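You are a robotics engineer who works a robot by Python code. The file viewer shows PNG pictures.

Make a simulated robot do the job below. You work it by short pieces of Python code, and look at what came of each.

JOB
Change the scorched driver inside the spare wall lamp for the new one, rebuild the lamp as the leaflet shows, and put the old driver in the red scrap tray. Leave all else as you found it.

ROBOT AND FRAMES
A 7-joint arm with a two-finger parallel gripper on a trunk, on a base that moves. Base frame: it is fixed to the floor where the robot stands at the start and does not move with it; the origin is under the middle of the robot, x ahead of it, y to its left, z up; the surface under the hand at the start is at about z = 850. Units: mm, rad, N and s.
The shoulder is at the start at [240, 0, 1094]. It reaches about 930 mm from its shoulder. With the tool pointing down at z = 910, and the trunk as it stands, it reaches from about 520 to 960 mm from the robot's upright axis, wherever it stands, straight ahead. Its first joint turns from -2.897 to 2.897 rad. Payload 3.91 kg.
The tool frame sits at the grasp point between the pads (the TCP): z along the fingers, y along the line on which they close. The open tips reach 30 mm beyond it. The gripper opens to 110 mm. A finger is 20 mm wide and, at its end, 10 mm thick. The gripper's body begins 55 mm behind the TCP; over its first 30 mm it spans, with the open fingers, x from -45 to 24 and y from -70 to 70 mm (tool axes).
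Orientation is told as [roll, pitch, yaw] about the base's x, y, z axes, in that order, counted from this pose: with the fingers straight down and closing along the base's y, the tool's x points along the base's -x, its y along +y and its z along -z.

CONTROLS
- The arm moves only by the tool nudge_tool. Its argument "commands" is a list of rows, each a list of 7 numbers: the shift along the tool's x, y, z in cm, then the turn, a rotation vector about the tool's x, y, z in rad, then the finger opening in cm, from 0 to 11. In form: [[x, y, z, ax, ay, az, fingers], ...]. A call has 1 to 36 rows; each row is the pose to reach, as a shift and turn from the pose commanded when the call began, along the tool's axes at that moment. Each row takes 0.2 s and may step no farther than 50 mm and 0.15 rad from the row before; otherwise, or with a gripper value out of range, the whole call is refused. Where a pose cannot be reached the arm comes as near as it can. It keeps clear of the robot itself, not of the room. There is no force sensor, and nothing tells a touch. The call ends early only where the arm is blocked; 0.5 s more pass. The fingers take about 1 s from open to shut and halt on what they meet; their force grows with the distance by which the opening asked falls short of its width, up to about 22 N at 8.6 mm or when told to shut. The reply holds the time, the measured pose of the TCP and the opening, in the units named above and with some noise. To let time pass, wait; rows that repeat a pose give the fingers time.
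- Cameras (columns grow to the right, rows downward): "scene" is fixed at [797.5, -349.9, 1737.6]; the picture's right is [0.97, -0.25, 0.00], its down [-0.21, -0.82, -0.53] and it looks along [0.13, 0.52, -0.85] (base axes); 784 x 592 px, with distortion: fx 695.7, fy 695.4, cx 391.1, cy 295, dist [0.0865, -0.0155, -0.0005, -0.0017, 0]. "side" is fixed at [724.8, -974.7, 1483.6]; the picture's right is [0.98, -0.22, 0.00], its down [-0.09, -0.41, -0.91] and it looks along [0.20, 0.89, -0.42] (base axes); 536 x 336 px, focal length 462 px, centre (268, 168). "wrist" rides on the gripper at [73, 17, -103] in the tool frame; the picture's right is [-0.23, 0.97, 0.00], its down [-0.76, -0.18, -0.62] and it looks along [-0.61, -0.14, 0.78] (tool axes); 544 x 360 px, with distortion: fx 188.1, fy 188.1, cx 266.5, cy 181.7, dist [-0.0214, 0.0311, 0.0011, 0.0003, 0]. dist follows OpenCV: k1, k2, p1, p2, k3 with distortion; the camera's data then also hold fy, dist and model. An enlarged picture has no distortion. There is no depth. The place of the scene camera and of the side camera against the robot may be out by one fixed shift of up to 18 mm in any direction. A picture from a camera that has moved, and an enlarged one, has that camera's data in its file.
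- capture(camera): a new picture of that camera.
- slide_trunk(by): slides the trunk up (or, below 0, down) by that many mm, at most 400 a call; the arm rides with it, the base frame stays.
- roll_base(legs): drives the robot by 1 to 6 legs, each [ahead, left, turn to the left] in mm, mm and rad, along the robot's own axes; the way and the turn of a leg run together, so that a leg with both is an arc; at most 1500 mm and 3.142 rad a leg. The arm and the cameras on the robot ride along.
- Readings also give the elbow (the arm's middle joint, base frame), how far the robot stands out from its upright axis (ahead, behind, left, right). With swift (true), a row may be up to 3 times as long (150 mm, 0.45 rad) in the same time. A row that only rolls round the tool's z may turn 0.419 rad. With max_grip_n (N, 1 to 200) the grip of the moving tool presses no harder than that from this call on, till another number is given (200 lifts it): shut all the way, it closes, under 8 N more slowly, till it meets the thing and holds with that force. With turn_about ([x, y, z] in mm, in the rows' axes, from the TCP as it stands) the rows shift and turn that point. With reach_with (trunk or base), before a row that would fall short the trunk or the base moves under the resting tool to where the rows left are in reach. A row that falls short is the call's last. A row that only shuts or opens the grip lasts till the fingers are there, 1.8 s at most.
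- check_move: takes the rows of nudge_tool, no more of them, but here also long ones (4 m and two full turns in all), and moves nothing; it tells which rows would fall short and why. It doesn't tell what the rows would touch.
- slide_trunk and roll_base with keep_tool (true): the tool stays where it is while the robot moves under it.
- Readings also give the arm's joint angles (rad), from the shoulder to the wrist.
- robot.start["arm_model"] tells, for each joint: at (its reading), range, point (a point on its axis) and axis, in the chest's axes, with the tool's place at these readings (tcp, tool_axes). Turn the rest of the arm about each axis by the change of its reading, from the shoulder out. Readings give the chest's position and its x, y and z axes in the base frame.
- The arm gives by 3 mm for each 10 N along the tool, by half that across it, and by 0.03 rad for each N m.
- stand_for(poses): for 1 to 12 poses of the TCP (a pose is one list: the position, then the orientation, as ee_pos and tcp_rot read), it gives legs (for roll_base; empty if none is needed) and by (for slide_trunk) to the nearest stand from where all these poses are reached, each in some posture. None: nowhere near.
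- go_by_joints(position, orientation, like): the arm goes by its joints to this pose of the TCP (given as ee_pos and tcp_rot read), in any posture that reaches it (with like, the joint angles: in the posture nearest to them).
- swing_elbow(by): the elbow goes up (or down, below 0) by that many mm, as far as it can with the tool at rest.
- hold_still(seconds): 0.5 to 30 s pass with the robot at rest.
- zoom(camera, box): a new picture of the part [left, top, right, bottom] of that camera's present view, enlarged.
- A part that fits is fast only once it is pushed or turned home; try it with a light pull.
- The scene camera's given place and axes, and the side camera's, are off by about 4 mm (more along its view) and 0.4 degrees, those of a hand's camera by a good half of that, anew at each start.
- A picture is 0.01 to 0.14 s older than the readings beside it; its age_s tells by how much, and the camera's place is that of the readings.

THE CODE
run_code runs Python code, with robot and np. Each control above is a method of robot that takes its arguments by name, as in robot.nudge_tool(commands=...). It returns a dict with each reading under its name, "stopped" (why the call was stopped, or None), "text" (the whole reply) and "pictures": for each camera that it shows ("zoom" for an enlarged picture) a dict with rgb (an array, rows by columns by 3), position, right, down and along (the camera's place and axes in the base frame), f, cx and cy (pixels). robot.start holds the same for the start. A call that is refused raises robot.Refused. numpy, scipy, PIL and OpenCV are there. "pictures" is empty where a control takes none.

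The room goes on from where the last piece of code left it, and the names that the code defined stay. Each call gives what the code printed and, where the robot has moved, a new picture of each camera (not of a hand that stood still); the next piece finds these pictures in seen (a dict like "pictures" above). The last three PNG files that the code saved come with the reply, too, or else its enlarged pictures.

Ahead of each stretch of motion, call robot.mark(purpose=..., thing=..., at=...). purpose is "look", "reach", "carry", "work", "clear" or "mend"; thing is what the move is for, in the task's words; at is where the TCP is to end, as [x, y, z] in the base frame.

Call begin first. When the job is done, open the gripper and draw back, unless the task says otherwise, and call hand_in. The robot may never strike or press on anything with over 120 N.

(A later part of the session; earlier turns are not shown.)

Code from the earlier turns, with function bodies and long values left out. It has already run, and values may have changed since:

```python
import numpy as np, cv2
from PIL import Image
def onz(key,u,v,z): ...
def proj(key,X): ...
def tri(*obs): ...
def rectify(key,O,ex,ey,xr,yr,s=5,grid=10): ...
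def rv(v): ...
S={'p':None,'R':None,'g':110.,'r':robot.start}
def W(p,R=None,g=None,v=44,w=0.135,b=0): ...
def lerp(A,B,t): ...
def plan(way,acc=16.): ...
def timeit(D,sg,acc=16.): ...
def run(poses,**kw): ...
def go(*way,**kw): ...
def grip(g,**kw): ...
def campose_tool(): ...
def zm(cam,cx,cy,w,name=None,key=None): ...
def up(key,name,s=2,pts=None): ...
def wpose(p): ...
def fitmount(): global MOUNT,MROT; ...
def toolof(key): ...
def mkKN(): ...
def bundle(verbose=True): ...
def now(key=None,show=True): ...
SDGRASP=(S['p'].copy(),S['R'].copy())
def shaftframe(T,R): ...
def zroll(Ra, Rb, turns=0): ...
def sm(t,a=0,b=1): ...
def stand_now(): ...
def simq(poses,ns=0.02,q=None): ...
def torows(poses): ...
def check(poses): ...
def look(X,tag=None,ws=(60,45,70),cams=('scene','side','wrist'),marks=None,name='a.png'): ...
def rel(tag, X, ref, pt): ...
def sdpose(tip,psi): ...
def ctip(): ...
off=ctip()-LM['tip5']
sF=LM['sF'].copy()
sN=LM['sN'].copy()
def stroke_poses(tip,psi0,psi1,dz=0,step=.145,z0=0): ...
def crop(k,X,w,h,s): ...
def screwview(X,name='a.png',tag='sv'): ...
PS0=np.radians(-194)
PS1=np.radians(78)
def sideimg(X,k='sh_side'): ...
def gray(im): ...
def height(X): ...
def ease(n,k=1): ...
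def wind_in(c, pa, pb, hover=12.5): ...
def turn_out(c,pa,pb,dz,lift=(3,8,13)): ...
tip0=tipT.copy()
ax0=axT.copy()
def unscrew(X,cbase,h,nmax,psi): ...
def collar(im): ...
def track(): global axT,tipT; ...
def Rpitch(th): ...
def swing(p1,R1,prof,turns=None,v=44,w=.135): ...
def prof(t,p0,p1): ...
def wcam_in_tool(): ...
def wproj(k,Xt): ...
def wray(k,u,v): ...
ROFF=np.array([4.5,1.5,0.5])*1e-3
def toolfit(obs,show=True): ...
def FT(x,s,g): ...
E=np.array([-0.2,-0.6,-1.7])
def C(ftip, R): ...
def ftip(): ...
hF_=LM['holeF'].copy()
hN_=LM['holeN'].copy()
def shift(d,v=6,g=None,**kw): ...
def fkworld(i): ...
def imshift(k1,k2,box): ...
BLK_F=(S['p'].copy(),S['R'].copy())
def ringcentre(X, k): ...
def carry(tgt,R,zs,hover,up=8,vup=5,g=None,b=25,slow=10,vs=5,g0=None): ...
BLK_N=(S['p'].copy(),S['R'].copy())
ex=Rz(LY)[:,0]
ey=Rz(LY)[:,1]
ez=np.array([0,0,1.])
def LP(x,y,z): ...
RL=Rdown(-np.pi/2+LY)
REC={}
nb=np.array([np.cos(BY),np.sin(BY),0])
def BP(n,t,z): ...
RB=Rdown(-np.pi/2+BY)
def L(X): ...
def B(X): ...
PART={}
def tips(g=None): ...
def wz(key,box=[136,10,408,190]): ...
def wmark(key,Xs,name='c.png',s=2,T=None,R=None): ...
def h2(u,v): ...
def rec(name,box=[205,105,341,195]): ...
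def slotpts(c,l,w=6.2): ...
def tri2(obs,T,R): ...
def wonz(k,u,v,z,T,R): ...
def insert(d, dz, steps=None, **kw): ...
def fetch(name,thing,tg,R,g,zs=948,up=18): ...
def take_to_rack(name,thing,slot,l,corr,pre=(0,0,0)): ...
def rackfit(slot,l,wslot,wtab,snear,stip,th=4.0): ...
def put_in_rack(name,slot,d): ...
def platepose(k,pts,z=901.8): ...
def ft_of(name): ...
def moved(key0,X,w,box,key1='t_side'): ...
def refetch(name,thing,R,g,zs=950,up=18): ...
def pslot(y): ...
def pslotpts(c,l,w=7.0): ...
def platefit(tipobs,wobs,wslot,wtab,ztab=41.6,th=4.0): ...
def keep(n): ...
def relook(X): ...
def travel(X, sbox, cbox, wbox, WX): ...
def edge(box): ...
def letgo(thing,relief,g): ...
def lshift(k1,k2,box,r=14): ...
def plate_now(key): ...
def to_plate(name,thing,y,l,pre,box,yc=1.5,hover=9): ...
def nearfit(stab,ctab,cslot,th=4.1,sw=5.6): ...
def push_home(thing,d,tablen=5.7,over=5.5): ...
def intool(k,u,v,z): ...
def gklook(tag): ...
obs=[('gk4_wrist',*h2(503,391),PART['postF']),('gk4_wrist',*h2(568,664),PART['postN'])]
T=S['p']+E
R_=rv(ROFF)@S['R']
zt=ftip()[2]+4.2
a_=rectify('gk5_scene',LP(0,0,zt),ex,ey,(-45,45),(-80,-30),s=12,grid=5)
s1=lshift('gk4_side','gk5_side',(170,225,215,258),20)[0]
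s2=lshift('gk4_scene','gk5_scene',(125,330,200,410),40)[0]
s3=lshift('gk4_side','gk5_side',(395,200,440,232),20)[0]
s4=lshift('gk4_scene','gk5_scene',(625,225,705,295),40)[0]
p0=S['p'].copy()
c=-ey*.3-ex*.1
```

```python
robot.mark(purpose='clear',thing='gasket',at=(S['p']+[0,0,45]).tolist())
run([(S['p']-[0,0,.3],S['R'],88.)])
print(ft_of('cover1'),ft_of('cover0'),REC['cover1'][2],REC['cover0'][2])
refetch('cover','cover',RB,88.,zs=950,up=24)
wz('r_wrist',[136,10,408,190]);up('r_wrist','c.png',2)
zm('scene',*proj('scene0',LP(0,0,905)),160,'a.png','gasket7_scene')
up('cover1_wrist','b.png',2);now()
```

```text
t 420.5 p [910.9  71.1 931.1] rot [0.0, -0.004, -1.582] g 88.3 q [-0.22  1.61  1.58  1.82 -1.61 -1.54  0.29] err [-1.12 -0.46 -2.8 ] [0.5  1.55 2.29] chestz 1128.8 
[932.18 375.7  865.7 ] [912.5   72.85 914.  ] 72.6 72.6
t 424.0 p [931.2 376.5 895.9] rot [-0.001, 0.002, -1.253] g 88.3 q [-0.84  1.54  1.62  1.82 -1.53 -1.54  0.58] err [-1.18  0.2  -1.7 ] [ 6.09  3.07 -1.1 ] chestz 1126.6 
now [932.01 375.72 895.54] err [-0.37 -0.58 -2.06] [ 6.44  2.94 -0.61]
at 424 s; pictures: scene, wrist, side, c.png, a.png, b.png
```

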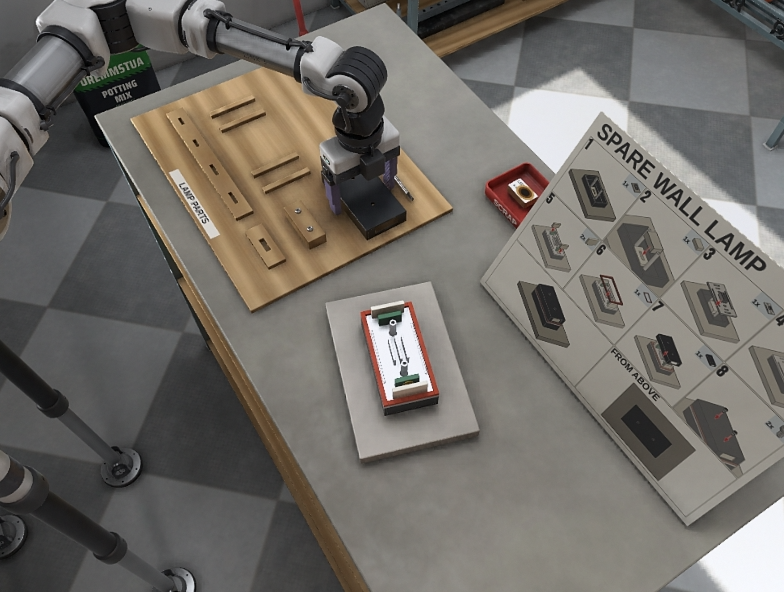

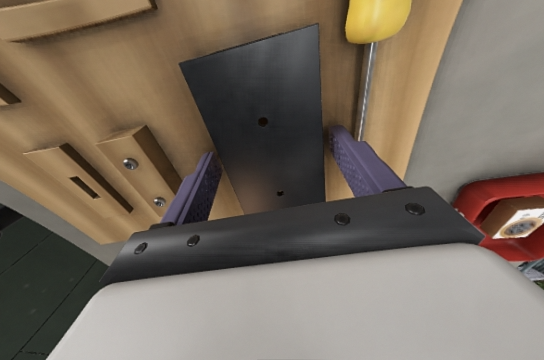

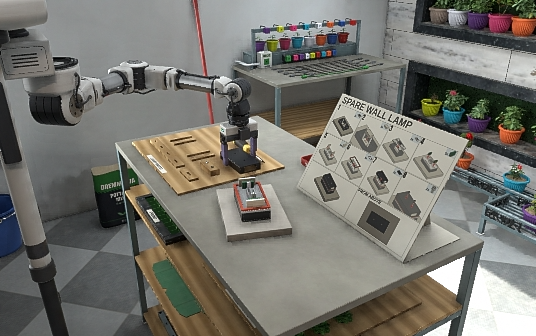

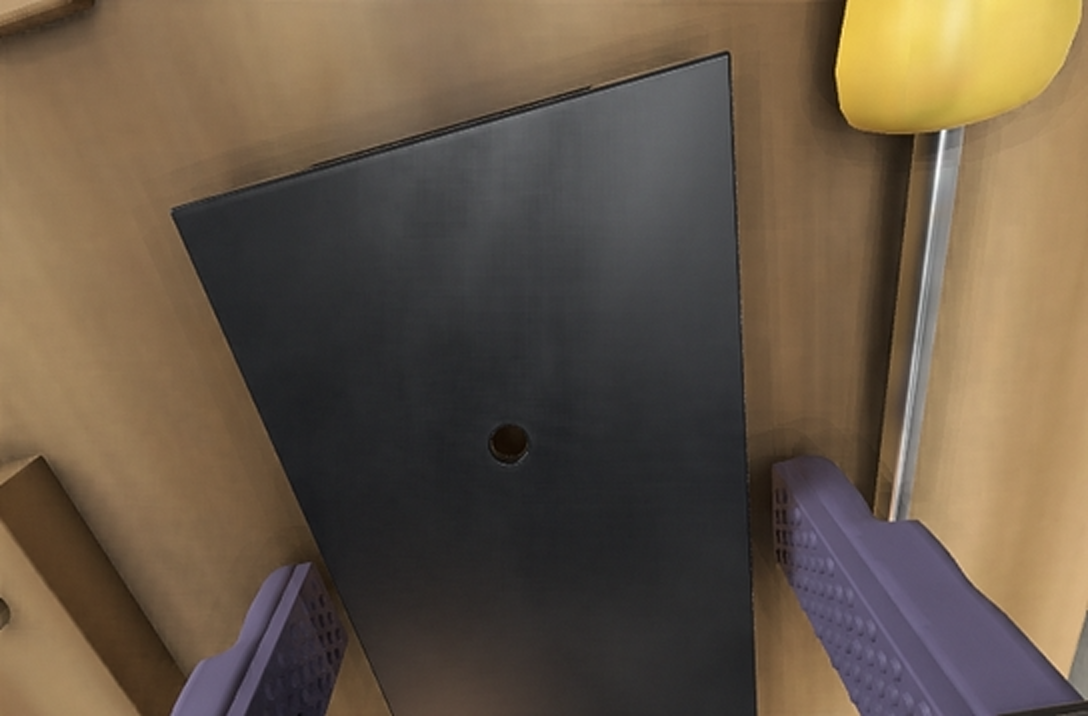

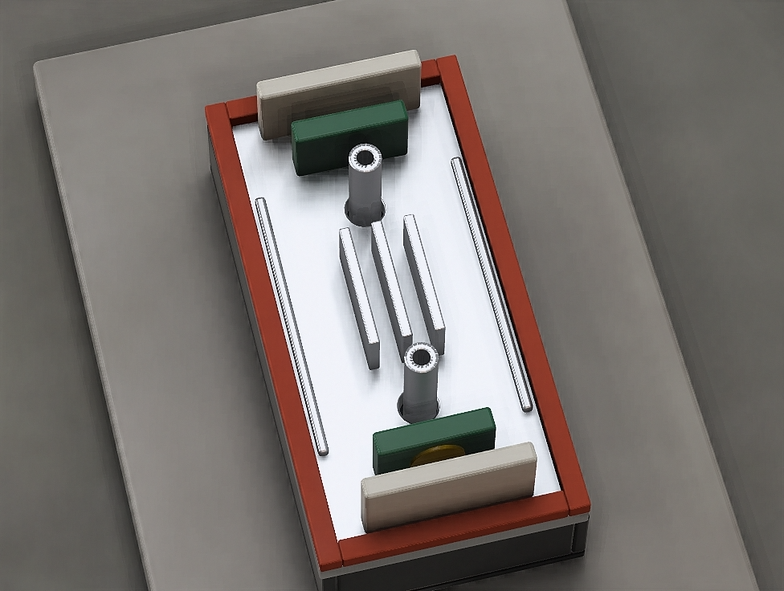

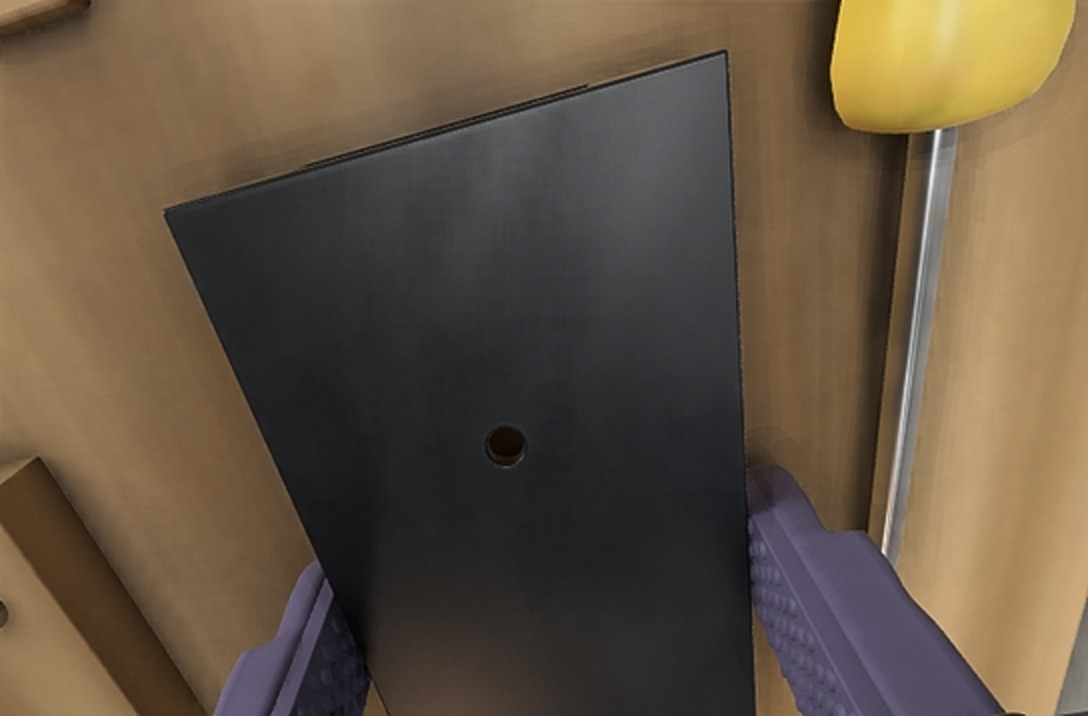

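```python
robot.mark(purpose='reach',thing='cover',at=(S['p']+nb*.6).tolist())
run([(S['p']+nb*.6-[0,0,.2],S['R'],0.)],max_grip_n=200)
rec('cover2',[136,10,408,190])
print('vs first',lshift('cover1_wrist','cover2_wrist',(232,205,275,242)),lshift('cover0_wrist','cover2_wrist',(232,205,275,242)),S['r']['grip_width'])
tg=LP(0,0.4,914)
robot.mark(purpose='carry',thing='cover onto the lamp',at=C(tg,RL)[0].tolist())
run(carry(tg,RL,965,23,up=10,vup=5,slow=12,vs=6,b=18))
def cvlook(tag,z):
    wz(tag+'_wrist',[136,10,408,190]);up(tag+'_wrist','c.png',2)
    zm('scene',*proj('scene0',LP(0,-60,z)),80,'a.png',tag+'_scene')
    zm('side',*proj('side0',LP(0,-30,z)),62,None,tag+'_side');up(tag+'_side','b.png',2)
cvlook('cv4',928);now()
```

```text
t 425.3 p [931.9 375.4 897.4] rot [-0.001, 0.002, -1.251] g 72.7 q [-0.84  1.54  1.61  1.81 -1.53 -1.54  0.58] err [-1.05 -1.09 -0.  ] [6.08 3.08 0.9 ] chestz 1126.6 
vs first (array([-0.25, -2.28], dtype=float32), 0.99) (array([ 11.02, -14.  ]), 0.3) 72.7
t 429.1 p [911.3  72.6 966.8] rot [-0.001, -0.001, -1.582] g 72.7 q [-0.22  1.66  1.53  1.81 -1.67 -1.59  0.3 ] err [-1.4  -1.25 -1.9 ] [3.51 2.52 2.29] chestz 1126.9 
now [912.25  71.69 966.4 ] err [-0.45 -2.16 -2.3 ] [3.41 2.21 2.35]
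at 429 s; pictures: scene, wrist, side, c.png, a.png, b.png
```

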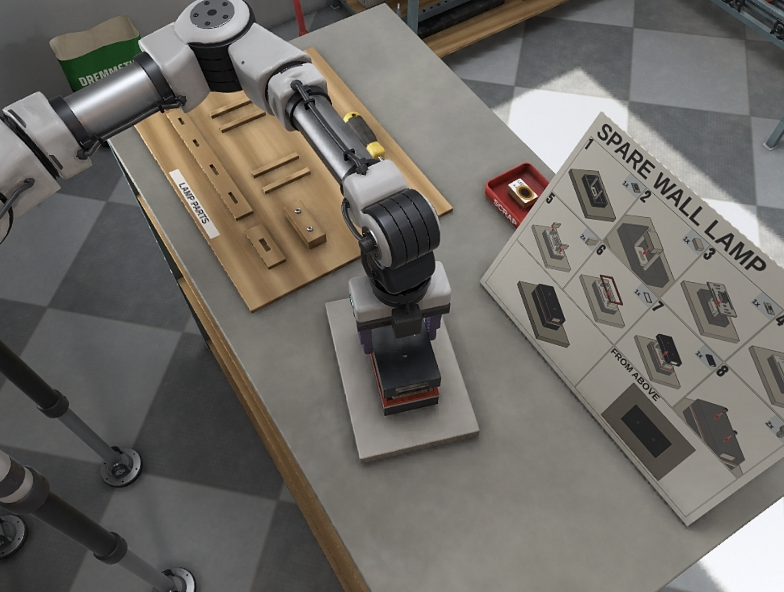

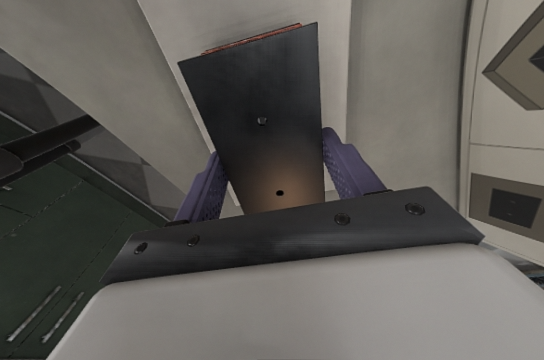

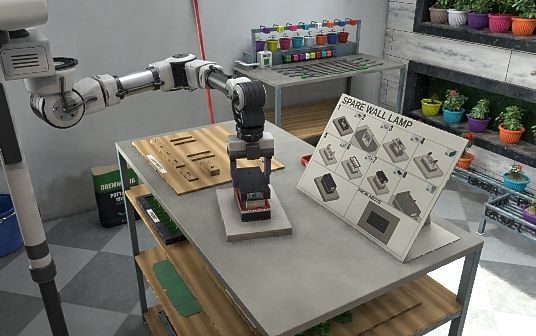

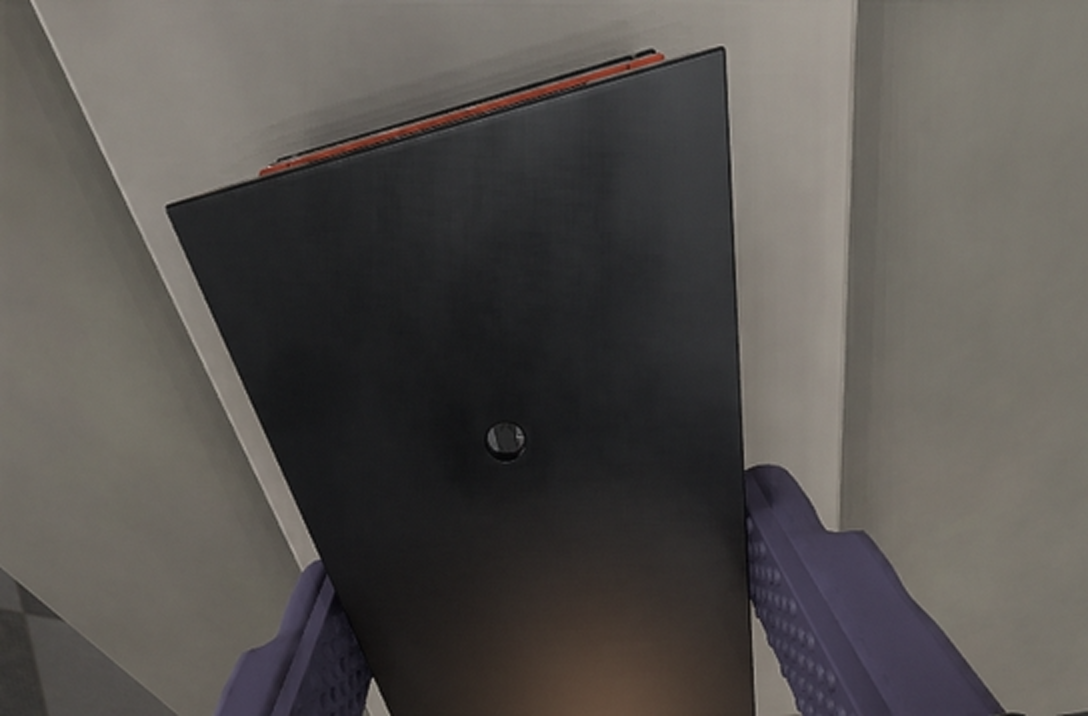

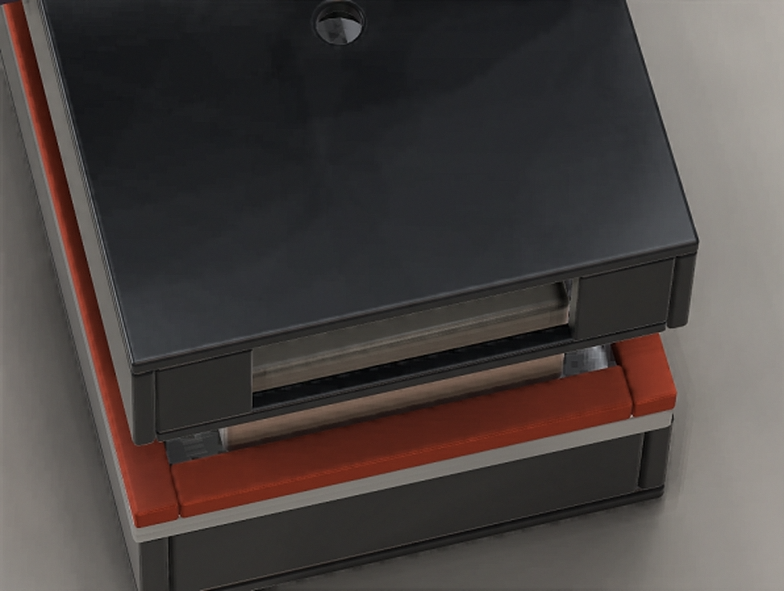

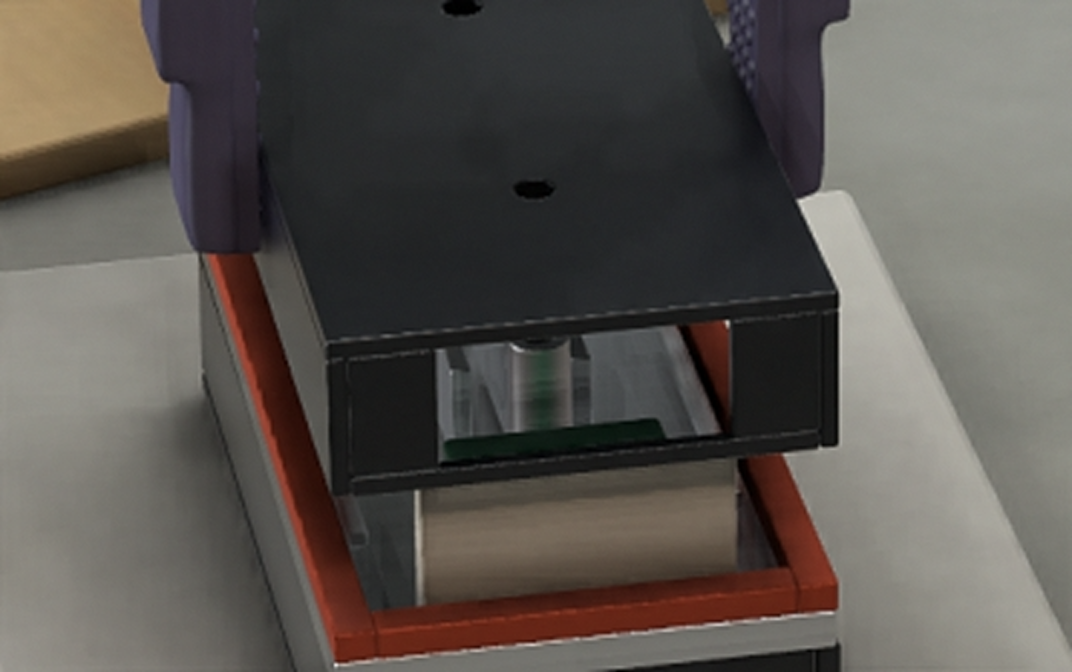

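```python
for nm,a_,b_ in [('NL top',(328,345),(133,366)),('NR top',(838,293),(697,241)),('hole N',(534,188),(339,22)),('NL bot',(333,496),(135,446)),('NR bot',(837,445),(687,326))]:
    x,e=tri(('cv4_side',*h2(*a_)),('cv4_scene',*b_));print(nm,L(x),e)
print('hole F side',L(onz('cv4_side',*h2(462,6),954.2)))
T=S['p']+E;R_=rv(ROFF)@S['R']
for p in [(166,209),(724,48),(505,441)]: print('cover far',L(wonz('cv4_wrist',*h2(*p),954.2,T,R_)))
for p in [(260,172),(664,54)]: print('gasket far',L(wonz('cv4_wrist',*h2(*p),906.8,T,R_)))
print('orig', [L(onz('ref_closed_scene',*p,931.3)) for p in [(367,176),(420,365),(325,523),(584,466),(215,86),(456,38)]])
print('gasket now',[L(onz('gasket7_scene',*p,906.8)) for p in [(318,564),(590,505),(205,106),(456,55)]])
print(L(PART['postF']),L(PART['postN']))
```

```text
NL top [-37.2  -72.97 953.21] [0.02, 0.02]
NR top [ 35.69 -73.08 953.55] [0.02, 0.02]
hole N [ -0.61 -32.81 953.92] [0.0, 0.0]
NL bot [-37.14 -73.21 929.21] [0.03, 0.03]
NR bot [ 35.63 -73.66 929.39] [0.09, 0.09]
hole F side [ -0.47  28.67 954.2 ]
cover far [-35.9   72.22 954.2 ]
cover far [ 36.66  71.98 954.2 ]
cover far [  0.06  32.03 954.2 ]
gasket far [-36.15  72.91 906.8 ]
gasket far [ 36.75  72.75 906.8 ]
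orig [array([  0.16,  31.27, 931.3 ]), array([  0.17, -31.21, 931.3 ]), array([-36.47, -71.36, 931.3 ]), array([ 36.24, -71.52, 931.3 ]), array([-36.03,  71.34, 931.3 ]), array([ 36.95,  70.96, 931.3 ])]
gasket now [array([-37.78, -72.56, 906.8 ]), array([ 35.61, -73.08, 906.8 ]), array([-37.01,  70.01, 906.8 ]), array([ 36.06,  69.82, 906.8 ])]
[ -0.05  30.74 928.99] [ -0.03 -31.54 929.03]
at 429 s; pictures: none, as the robot has not moved
```

```python
p0=S['p'].copy();c=ex*.6+ey*1.1
run([(p0+c*min(1,(i+1)/1.5)-[0,0,z],S['R'],0.) for i,z in enumerate([.8,2.6,5.5,9,12,14,14.8])])
cvlook('cv5',920);now()
s1=lshift('cv4_side','cv5_side',(158,165,200,200),60)[0];s2=lshift('cv4_scene','cv5_scene',(120,335,200,385),90)[0]
print(s1,s2)
```

```text
t 430.8 p [912.7  73.4 953.8] rot [-0.001, -0.001, -1.582] g 72.7 q [-0.22  1.67  1.55  1.81 -1.67 -1.56  0.3 ] err [-0.62 -1.55 -0.1 ] [3.51 2.52 2.29] chestz 1120.1 
now [911.28  73.63 953.18] err [-2.04 -1.31 -0.72] [3.6  1.38 1.1 ]
[ 3.03 17.15] [ 7.26 11.  ]
at 431 s; pictures: scene, wrist, side, c.png, a.png, b.png
```

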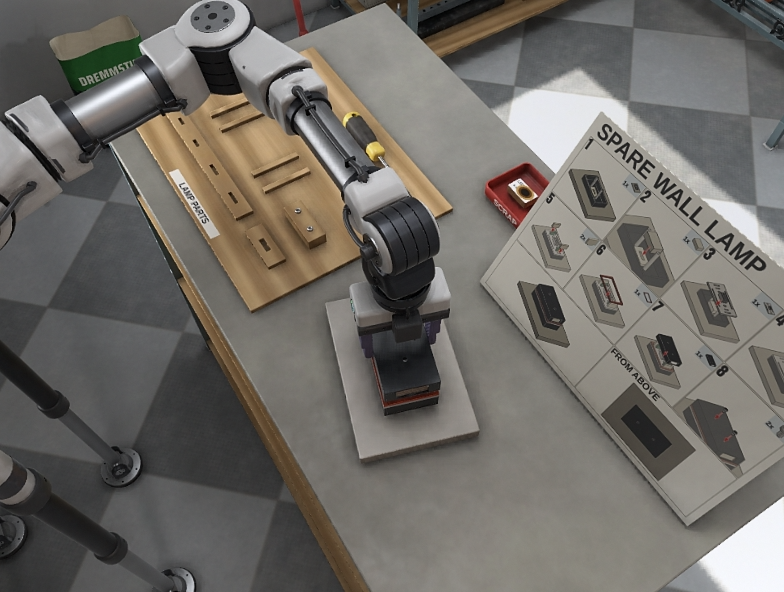

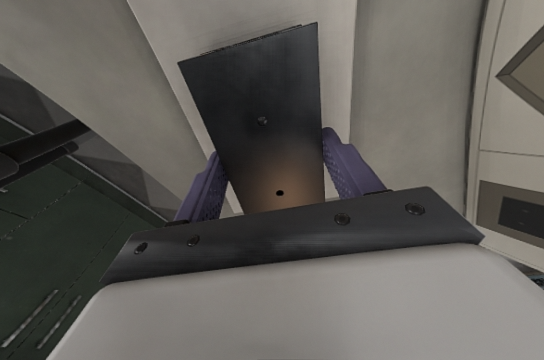

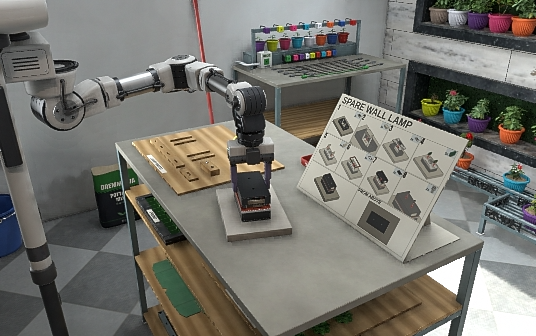

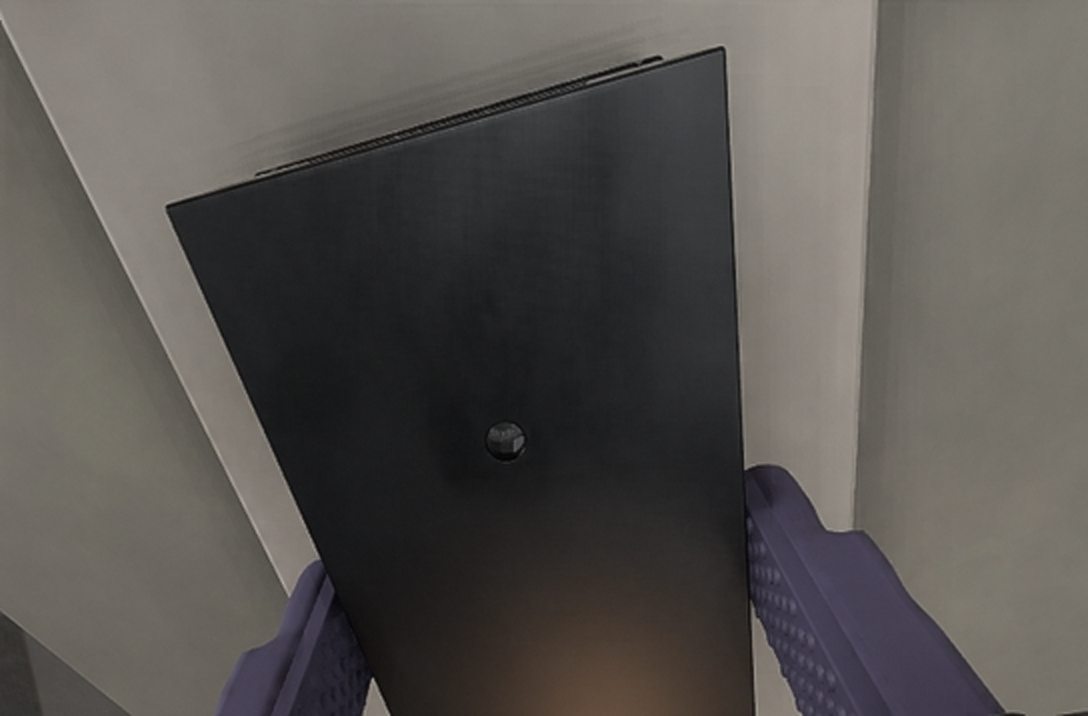

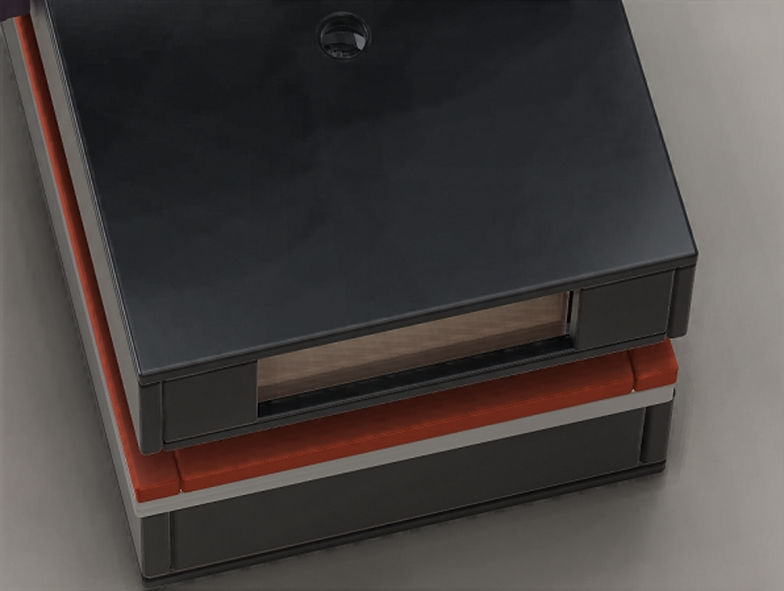

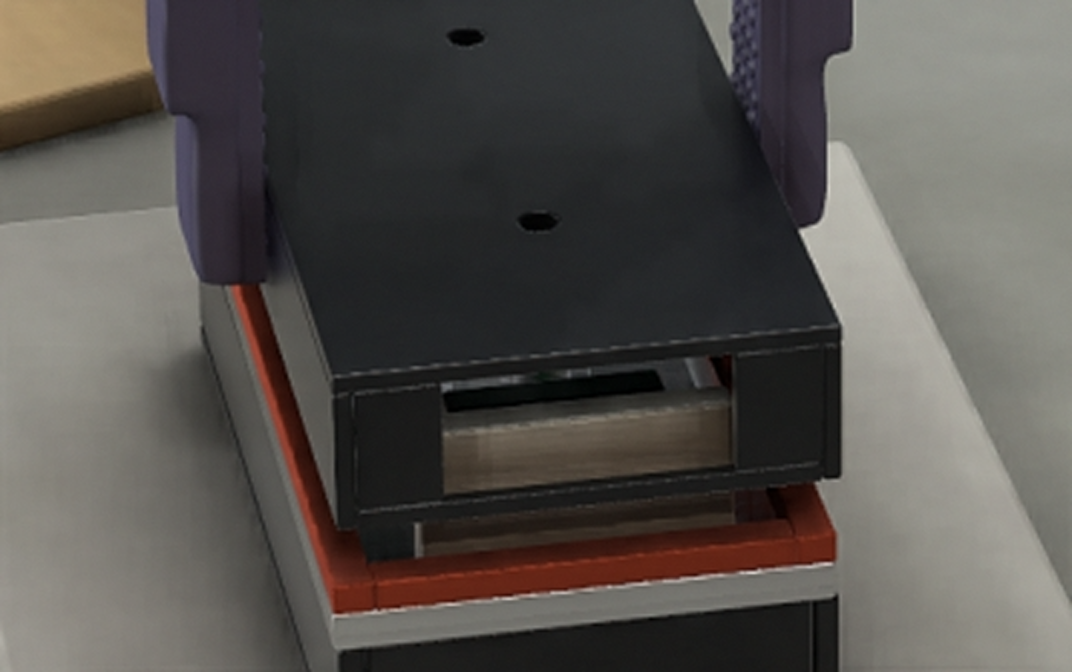

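```python
for nm,a_,b_ in [('NL top',(334,379),(140,377)),('NR top',(841,327),(696,253)),('hole N',(538,221.5),(343.5,35.5))]:
    x,e=tri(('cv5_side',*h2(*a_)),('cv5_scene',*b_));print(nm,L(x),e)
print('hole F side',L(onz('cv5_side',*h2(466,37),940.6)))
```

```text
NL top [-36.33 -71.99 939.47] [0.05, 0.05]
NR top [ 36.57 -71.97 939.63] [0.13, 0.13]
hole N [  0.31 -31.5  939.75] [0.0, 0.0]
hole F side [  0.24  28.84 940.6 ]
at 431 s; pictures: none, as the robot has not moved
```

```python
p0=S['p'].copy();c=-ex*.2+ey*.1
run([(p0+c-[0,0,z],S['R'],0.) for i,z in enumerate([1.2,3.2,5.2,7.2,9,11])])
cvlook('cv6',915);now()
print(lshift('cv5_side','cv6_side',(250,100,290,122),60),lshift('cv5_scene','cv6_scene',(310,8,380,62),90))
```

```text
t 432.1 p [911.6  74.7 943.9] rot [-0.001, 0.001, -1.582] g 72.8 q [-0.22  1.66  1.57  1.81 -1.66 -1.56  0.3 ] err [-1.52 -0.35  1.  ] [5.51 2.49 2.3 ] chestz 1120.3 
now [911.84  73.48 944.32] err [-1.27 -1.57  1.42] [ 5.54  0.85 -0.01]
(array([-2.37,  9.43], dtype=float32), 0.91) (array([-36.64,  13.71], dtype=float32), 0.44)
at 432 s; pictures: scene, wrist, side, c.png, a.png, b.png
```

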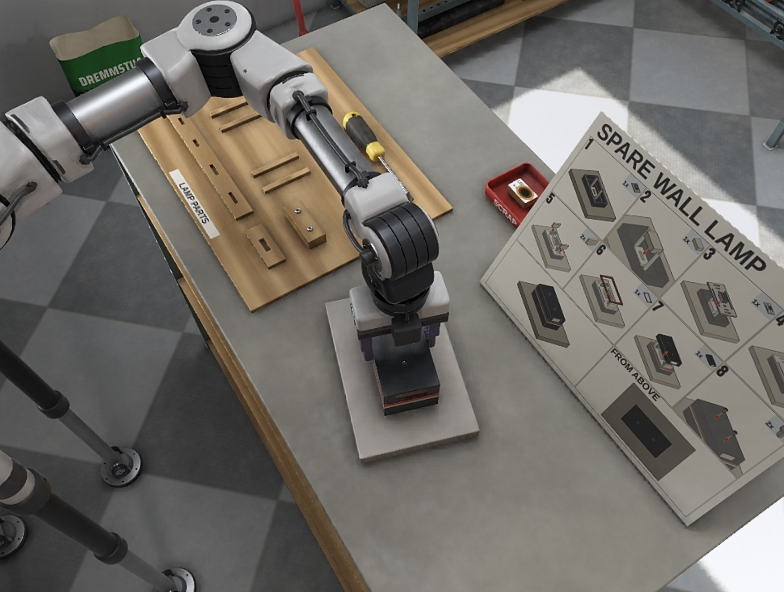

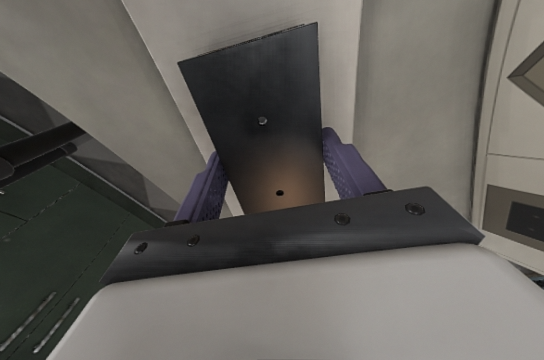

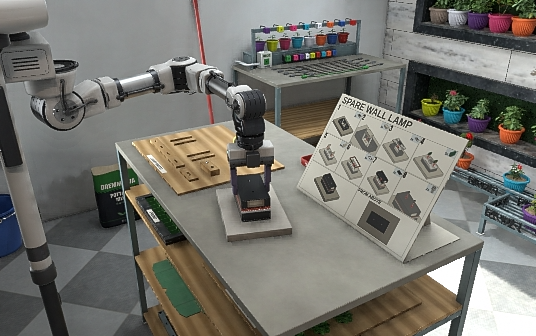

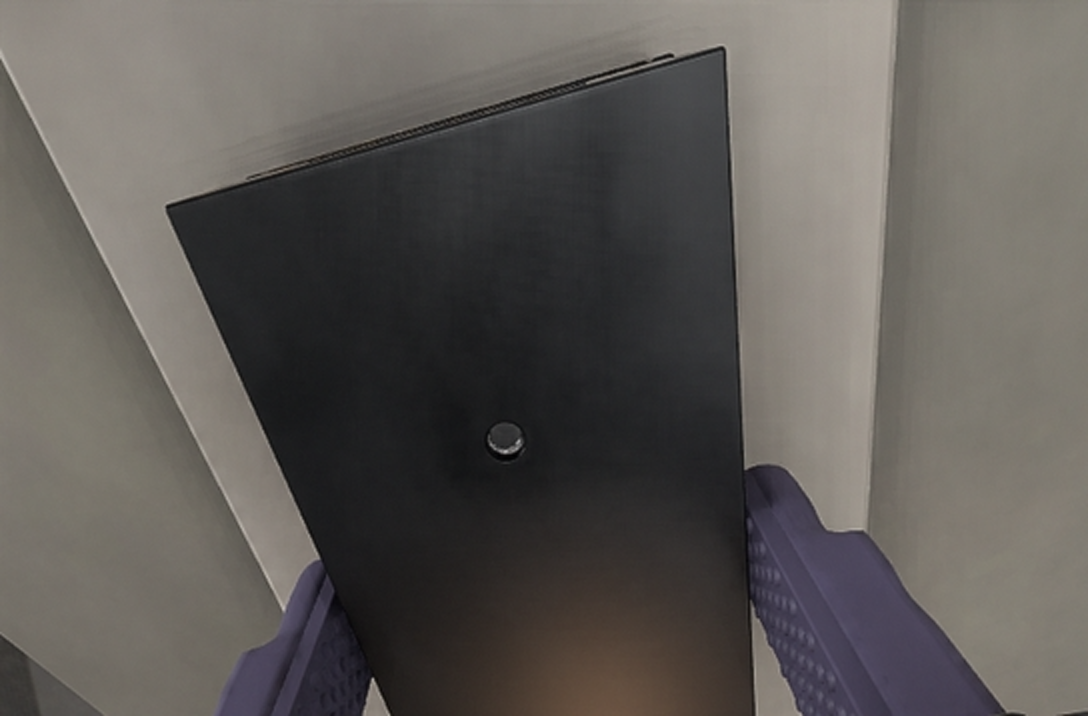

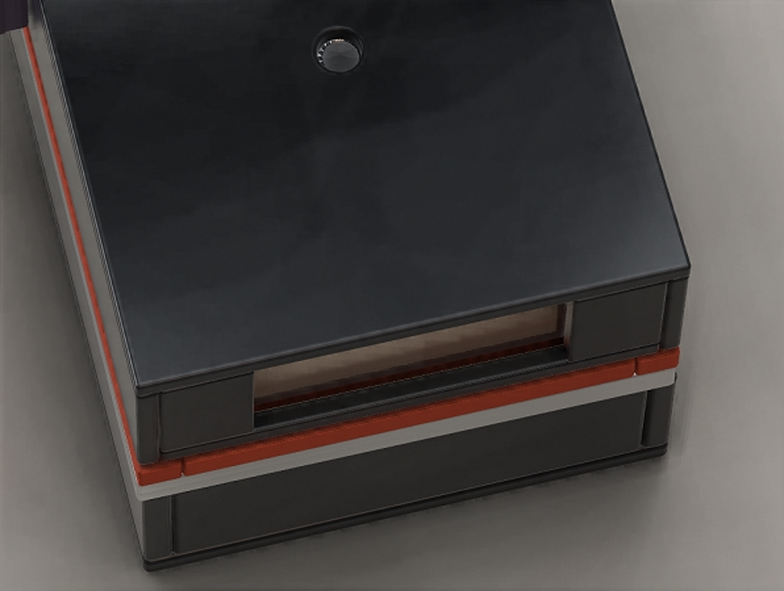

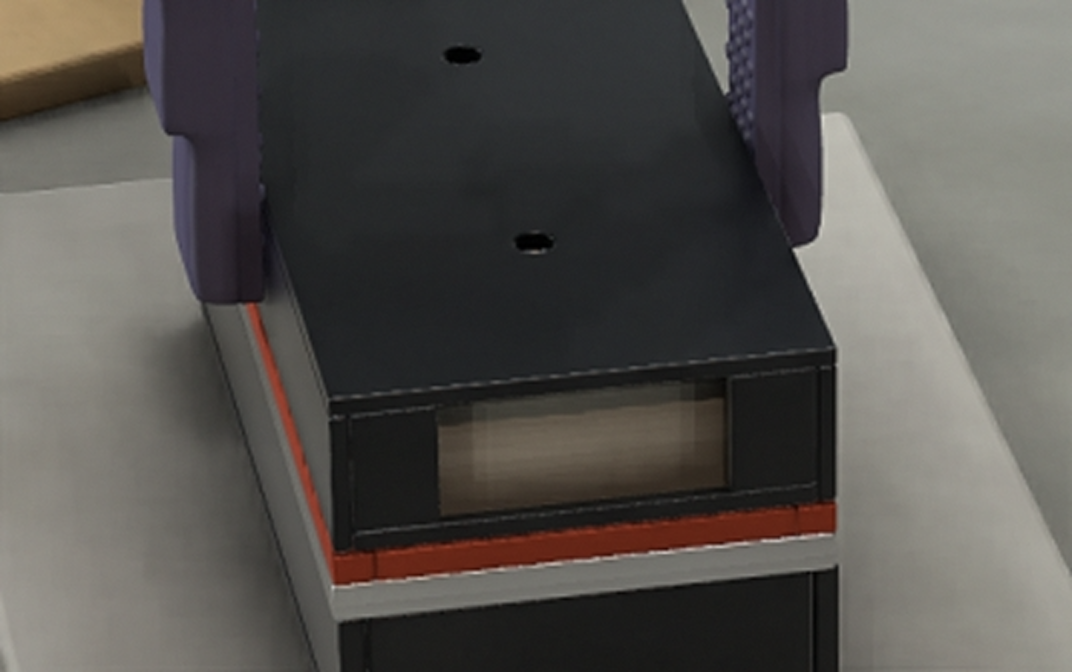

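```python
for nm,a_,b_ in [('NL top',(330,401),(136,389)),('NR top',(834,348),(690,266)),('hole N',(534,242),(338.5,50))]:
    x,e=tri(('cv6_side',*h2(*a_)),('cv6_scene',*b_));print(nm,L(x),e)
print('hole F side',L(onz('cv6_side',*h2(463,55),931.15)))
a_=rectify('cv6_side',LP(0,-71.3,0),ex,ez,(-42,42),(890,936),s=10,grid=5);b_=rectify('nf_side',LP(0,-71.3,0),ex,ez,(-42,42),(890,936),s=10,grid=5)
Image.fromarray(np.vstack([a_,b_])).save('a.png')
print(BLK_F,BLK_N,hF_,hN_,sF,sN,SDGRASP,PS0,PS1,off,tip0,ax0)
```

```text
NL top [-37.09 -72.   931.31] [0.05, 0.05]
NR top [ 35.83 -72.16 931.69] [0.15, 0.15]
hole N [ -0.4  -31.6  931.65] [0.0, 0.0]
hole F side [  0.11  31.64 931.15]
(array([827.22, 360.74, 909.98]), array([[ 0.01,  1.  ,  0.  ],
       [ 1.  , -0.01, -0.  ],
       [-0.  ,  0.  , -1.  ]])) (array([838.79, 322.55, 910.29]), array([[ 0.01,  1.  ,  0.  ],
       [ 1.  , -0.01, -0.  ],
       [-0.  ,  0.  , -1.  ]])) [826.12 361.64 877.78] [838.69 323.68 877.75] [912.9  104.03 935.66] [912.01  42.21 935.15] (array([955.72, 528.97, 885.69]), array([[ 0.13, -0.95,  0.28],
       [-0.4 , -0.31, -0.86],
       [ 0.91,  0.  , -0.42]])) -3.385938748868999 1.361356816555577 [-0.4   0.61  1.97] [ 59.9  -0.1 172. ] [0.38 0.   0.92]
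at 432 s; pictures: a.png
```

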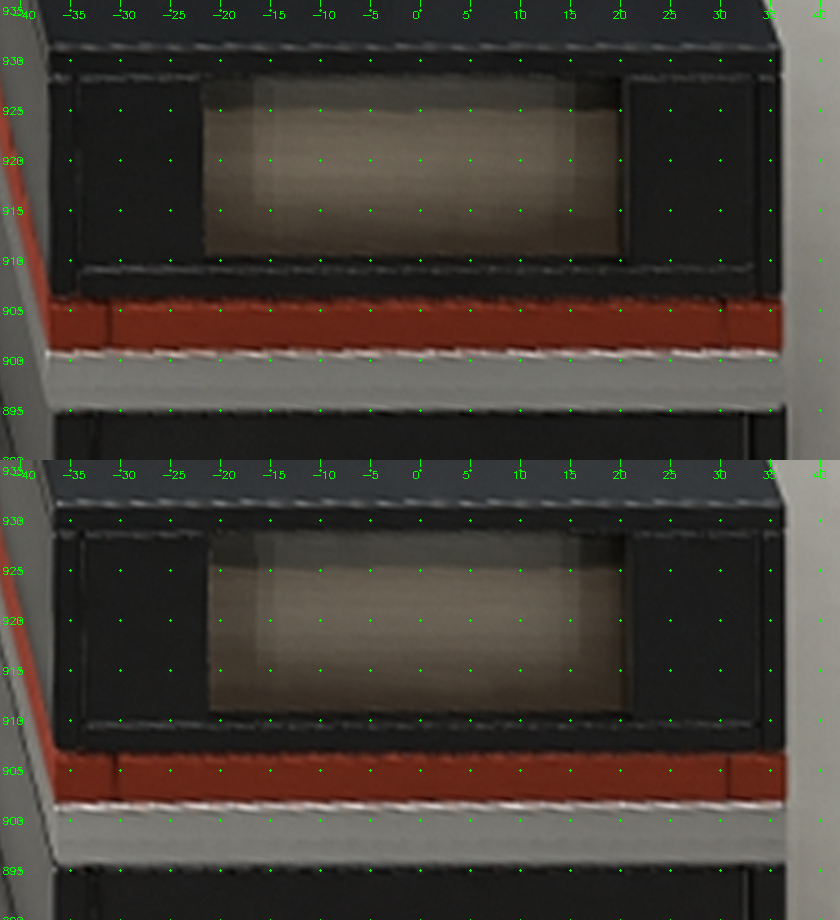

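```python
robot.mark(purpose='clear',thing='cover',at=(S['p']+[0,0,40]).tolist())
p1=S['p']+[0,0,2.4]+ex*.15
run([(S['p']+[0,0,1.5],S['R'],0.),(p1,S['R'],0.),(p1,S['R'],86.)])
tg=hF_+[0,0,2.4]
robot.mark(purpose='reach',thing='far screw',at=C(tg,RL)[0].tolist())
run(carry(tg,RL,958,0,up=22,vup=16,slow=10,vs=5,b=16,g=20.))
look(hF_+[0,0,3],'k1',ws=(50,26,60),marks=tips()+[hF_+[0,0,4.3]]);up('k1z_side','b.png',2,tips()+[hF_+[0,0,4.3]]);now()
zm('scene',*proj('scene0',LP(0,0,931)),100,None,'cv7_scene');zm('side',*proj('side0',LP(0,0,931)),50,None,'cv7_side')
```

```text
t 433.2 p [912.8  74.3 943.1] rot [-0.001, 0.001, -1.582] g 86.0 q [-0.22  1.66  1.57  1.81 -1.66 -1.56  0.3 ] err [-0.47 -0.75 -2.2 ] [5.51 2.49 2.3 ] chestz 1120.1 
t 436.7 p [823.9 361.6 909.8] rot [0.003, -0.001, -1.583] g 19.7 q [-1.06  1.55  1.57  2.2  -1.56 -1.58  0.76] err [-2.42 -0.64 -2.08] [ 3.46 -1.49  1.3 ] chestz 1116.9 
now [824.86 361.68 911.51] err [-1.46 -0.56 -0.38] [ 4.82 -0.5   1.38]
at 437 s; pictures: scene, wrist, side, a.png, c.png, b.png
```

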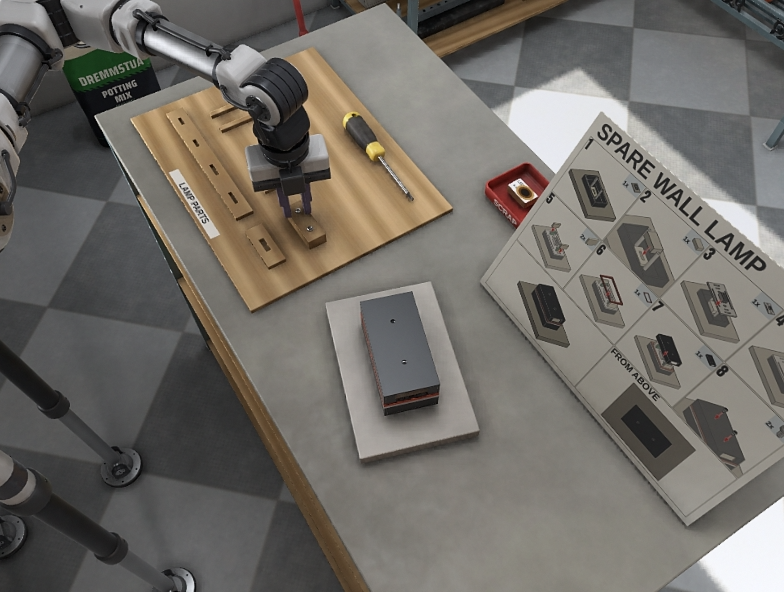

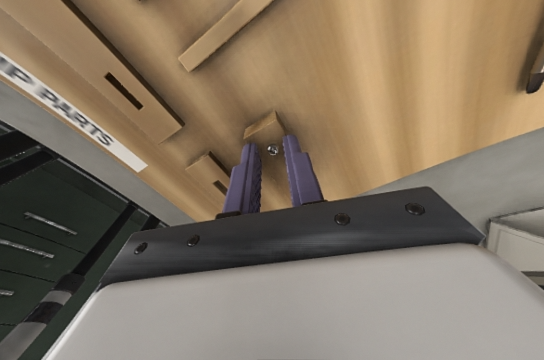

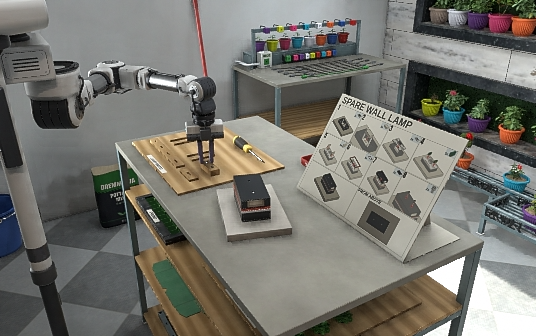

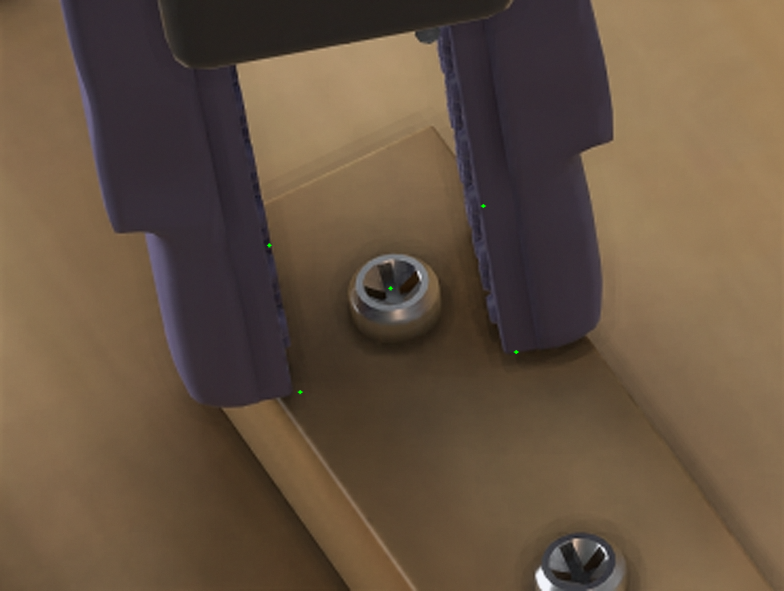

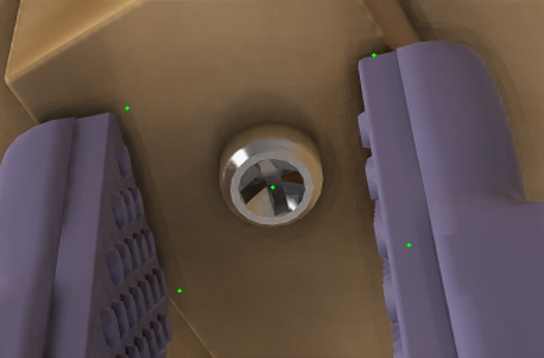

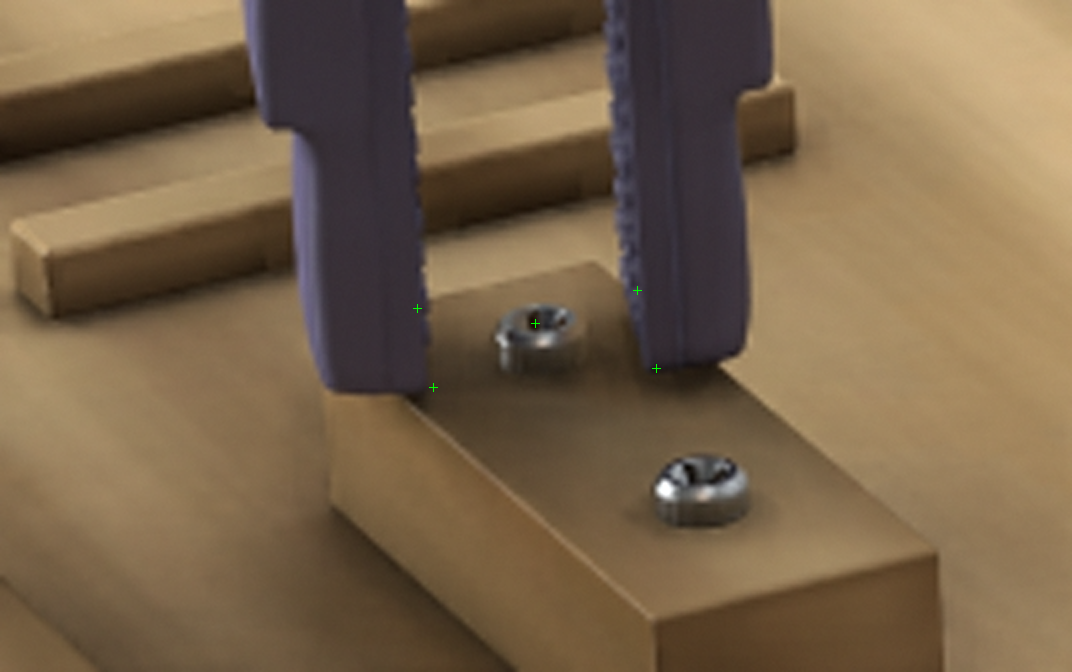

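```python
g=S['r']['grip_width']
Xs,e=tri(('k1z_scene',392,280),('k1z_side',*h2(537,318)));print('screw top',Xs,e)
obs=[('k1z_scene',290,397,FT(-1,-1,g)),('k1z_scene',505,353,FT(-1,1,g)),('k1z_side',*h2(427,393),FT(-1,-1,g)),('k1z_side',*h2(645,367),FT(-1,1,g)),('k1z_wrist',271,189,Xs)]
T,R_=toolfit(obs);ft=T+R_@[0,0,30];print('ftip',ft,'to head base',Xs-[0,0,4.3]-ft)
o,d=wray('k1z_wrist',271,189);print('tool coords',[ (o+d*(z-o[2])/d[2]).round(2) for z in (26,27,28)])
up('cv7_scene','a.png',1,[PART['postF']+[0,0,2.2],PART['postN']+[0,0,2.2]])
```

```text
screw top [826.45 362.4  882.31] [0.03, 0.03]
fit err [-1.18 -0.6  -1.88] [4.45 0.19 1.35] tip err [-1.19 -0.46 -1.88] res [ 0.1 -0.2  0.2  0.1 -0.3 -0.3  0.1  0.4  0.1 -0. ]
ftip [825.18 361.64 880.  ] to head base [ 1.27  0.76 -2.  ]
tool coords [array([ 1.68,  1.34, 26.  ]), array([ 1.13,  1.26, 27.  ]), array([ 0.57,  1.17, 28.  ])]
at 437 s; pictures: a.png
```

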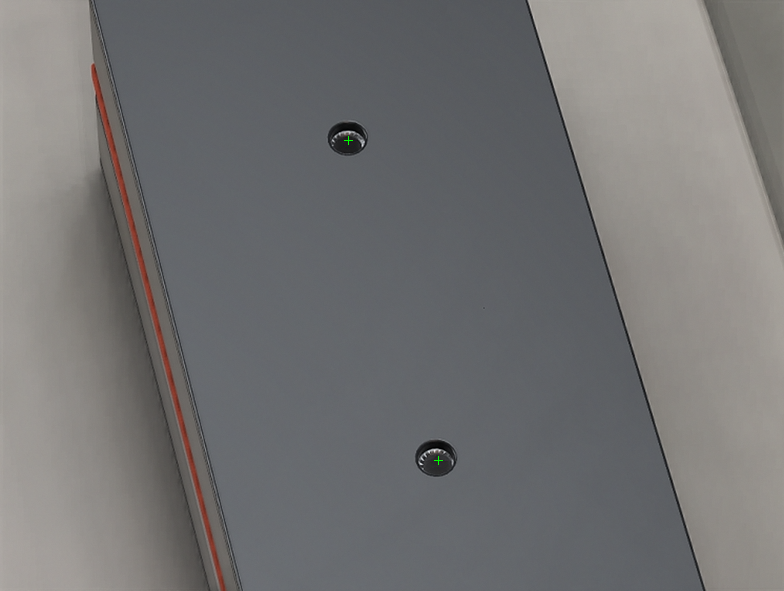

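```python
p1=S['p']+[1.2,.7,-1.3]
run([(p1,S['R'],14.),(p1,S['R'],0.)],max_grip_n=10)
look(hF_+[0,0,3],'k2',ws=(50,26,60),marks=tips()+[hF_+[0,0,4.3]]);up('k2z_side','b.png',2,tips()+[hF_+[0,0,4.3]]);now();print(S['r']['grip_width'])
```

```text
t 437.8 p [826.7 362.6 909.7] rot [0.003, -0.001, -1.583] g 8.1 q [-1.06  1.55  1.57  2.19 -1.55 -1.58  0.76] err [-0.82 -0.34 -0.88] [ 3.46 -1.49  1.3 ] chestz 1116.9 
now [826.27 362.64 909.17] err [-1.25 -0.3  -1.42] [4.28 0.04 0.84]
8.1
at 438 s; pictures: scene, wrist, side, a.png, c.png, b.png
```

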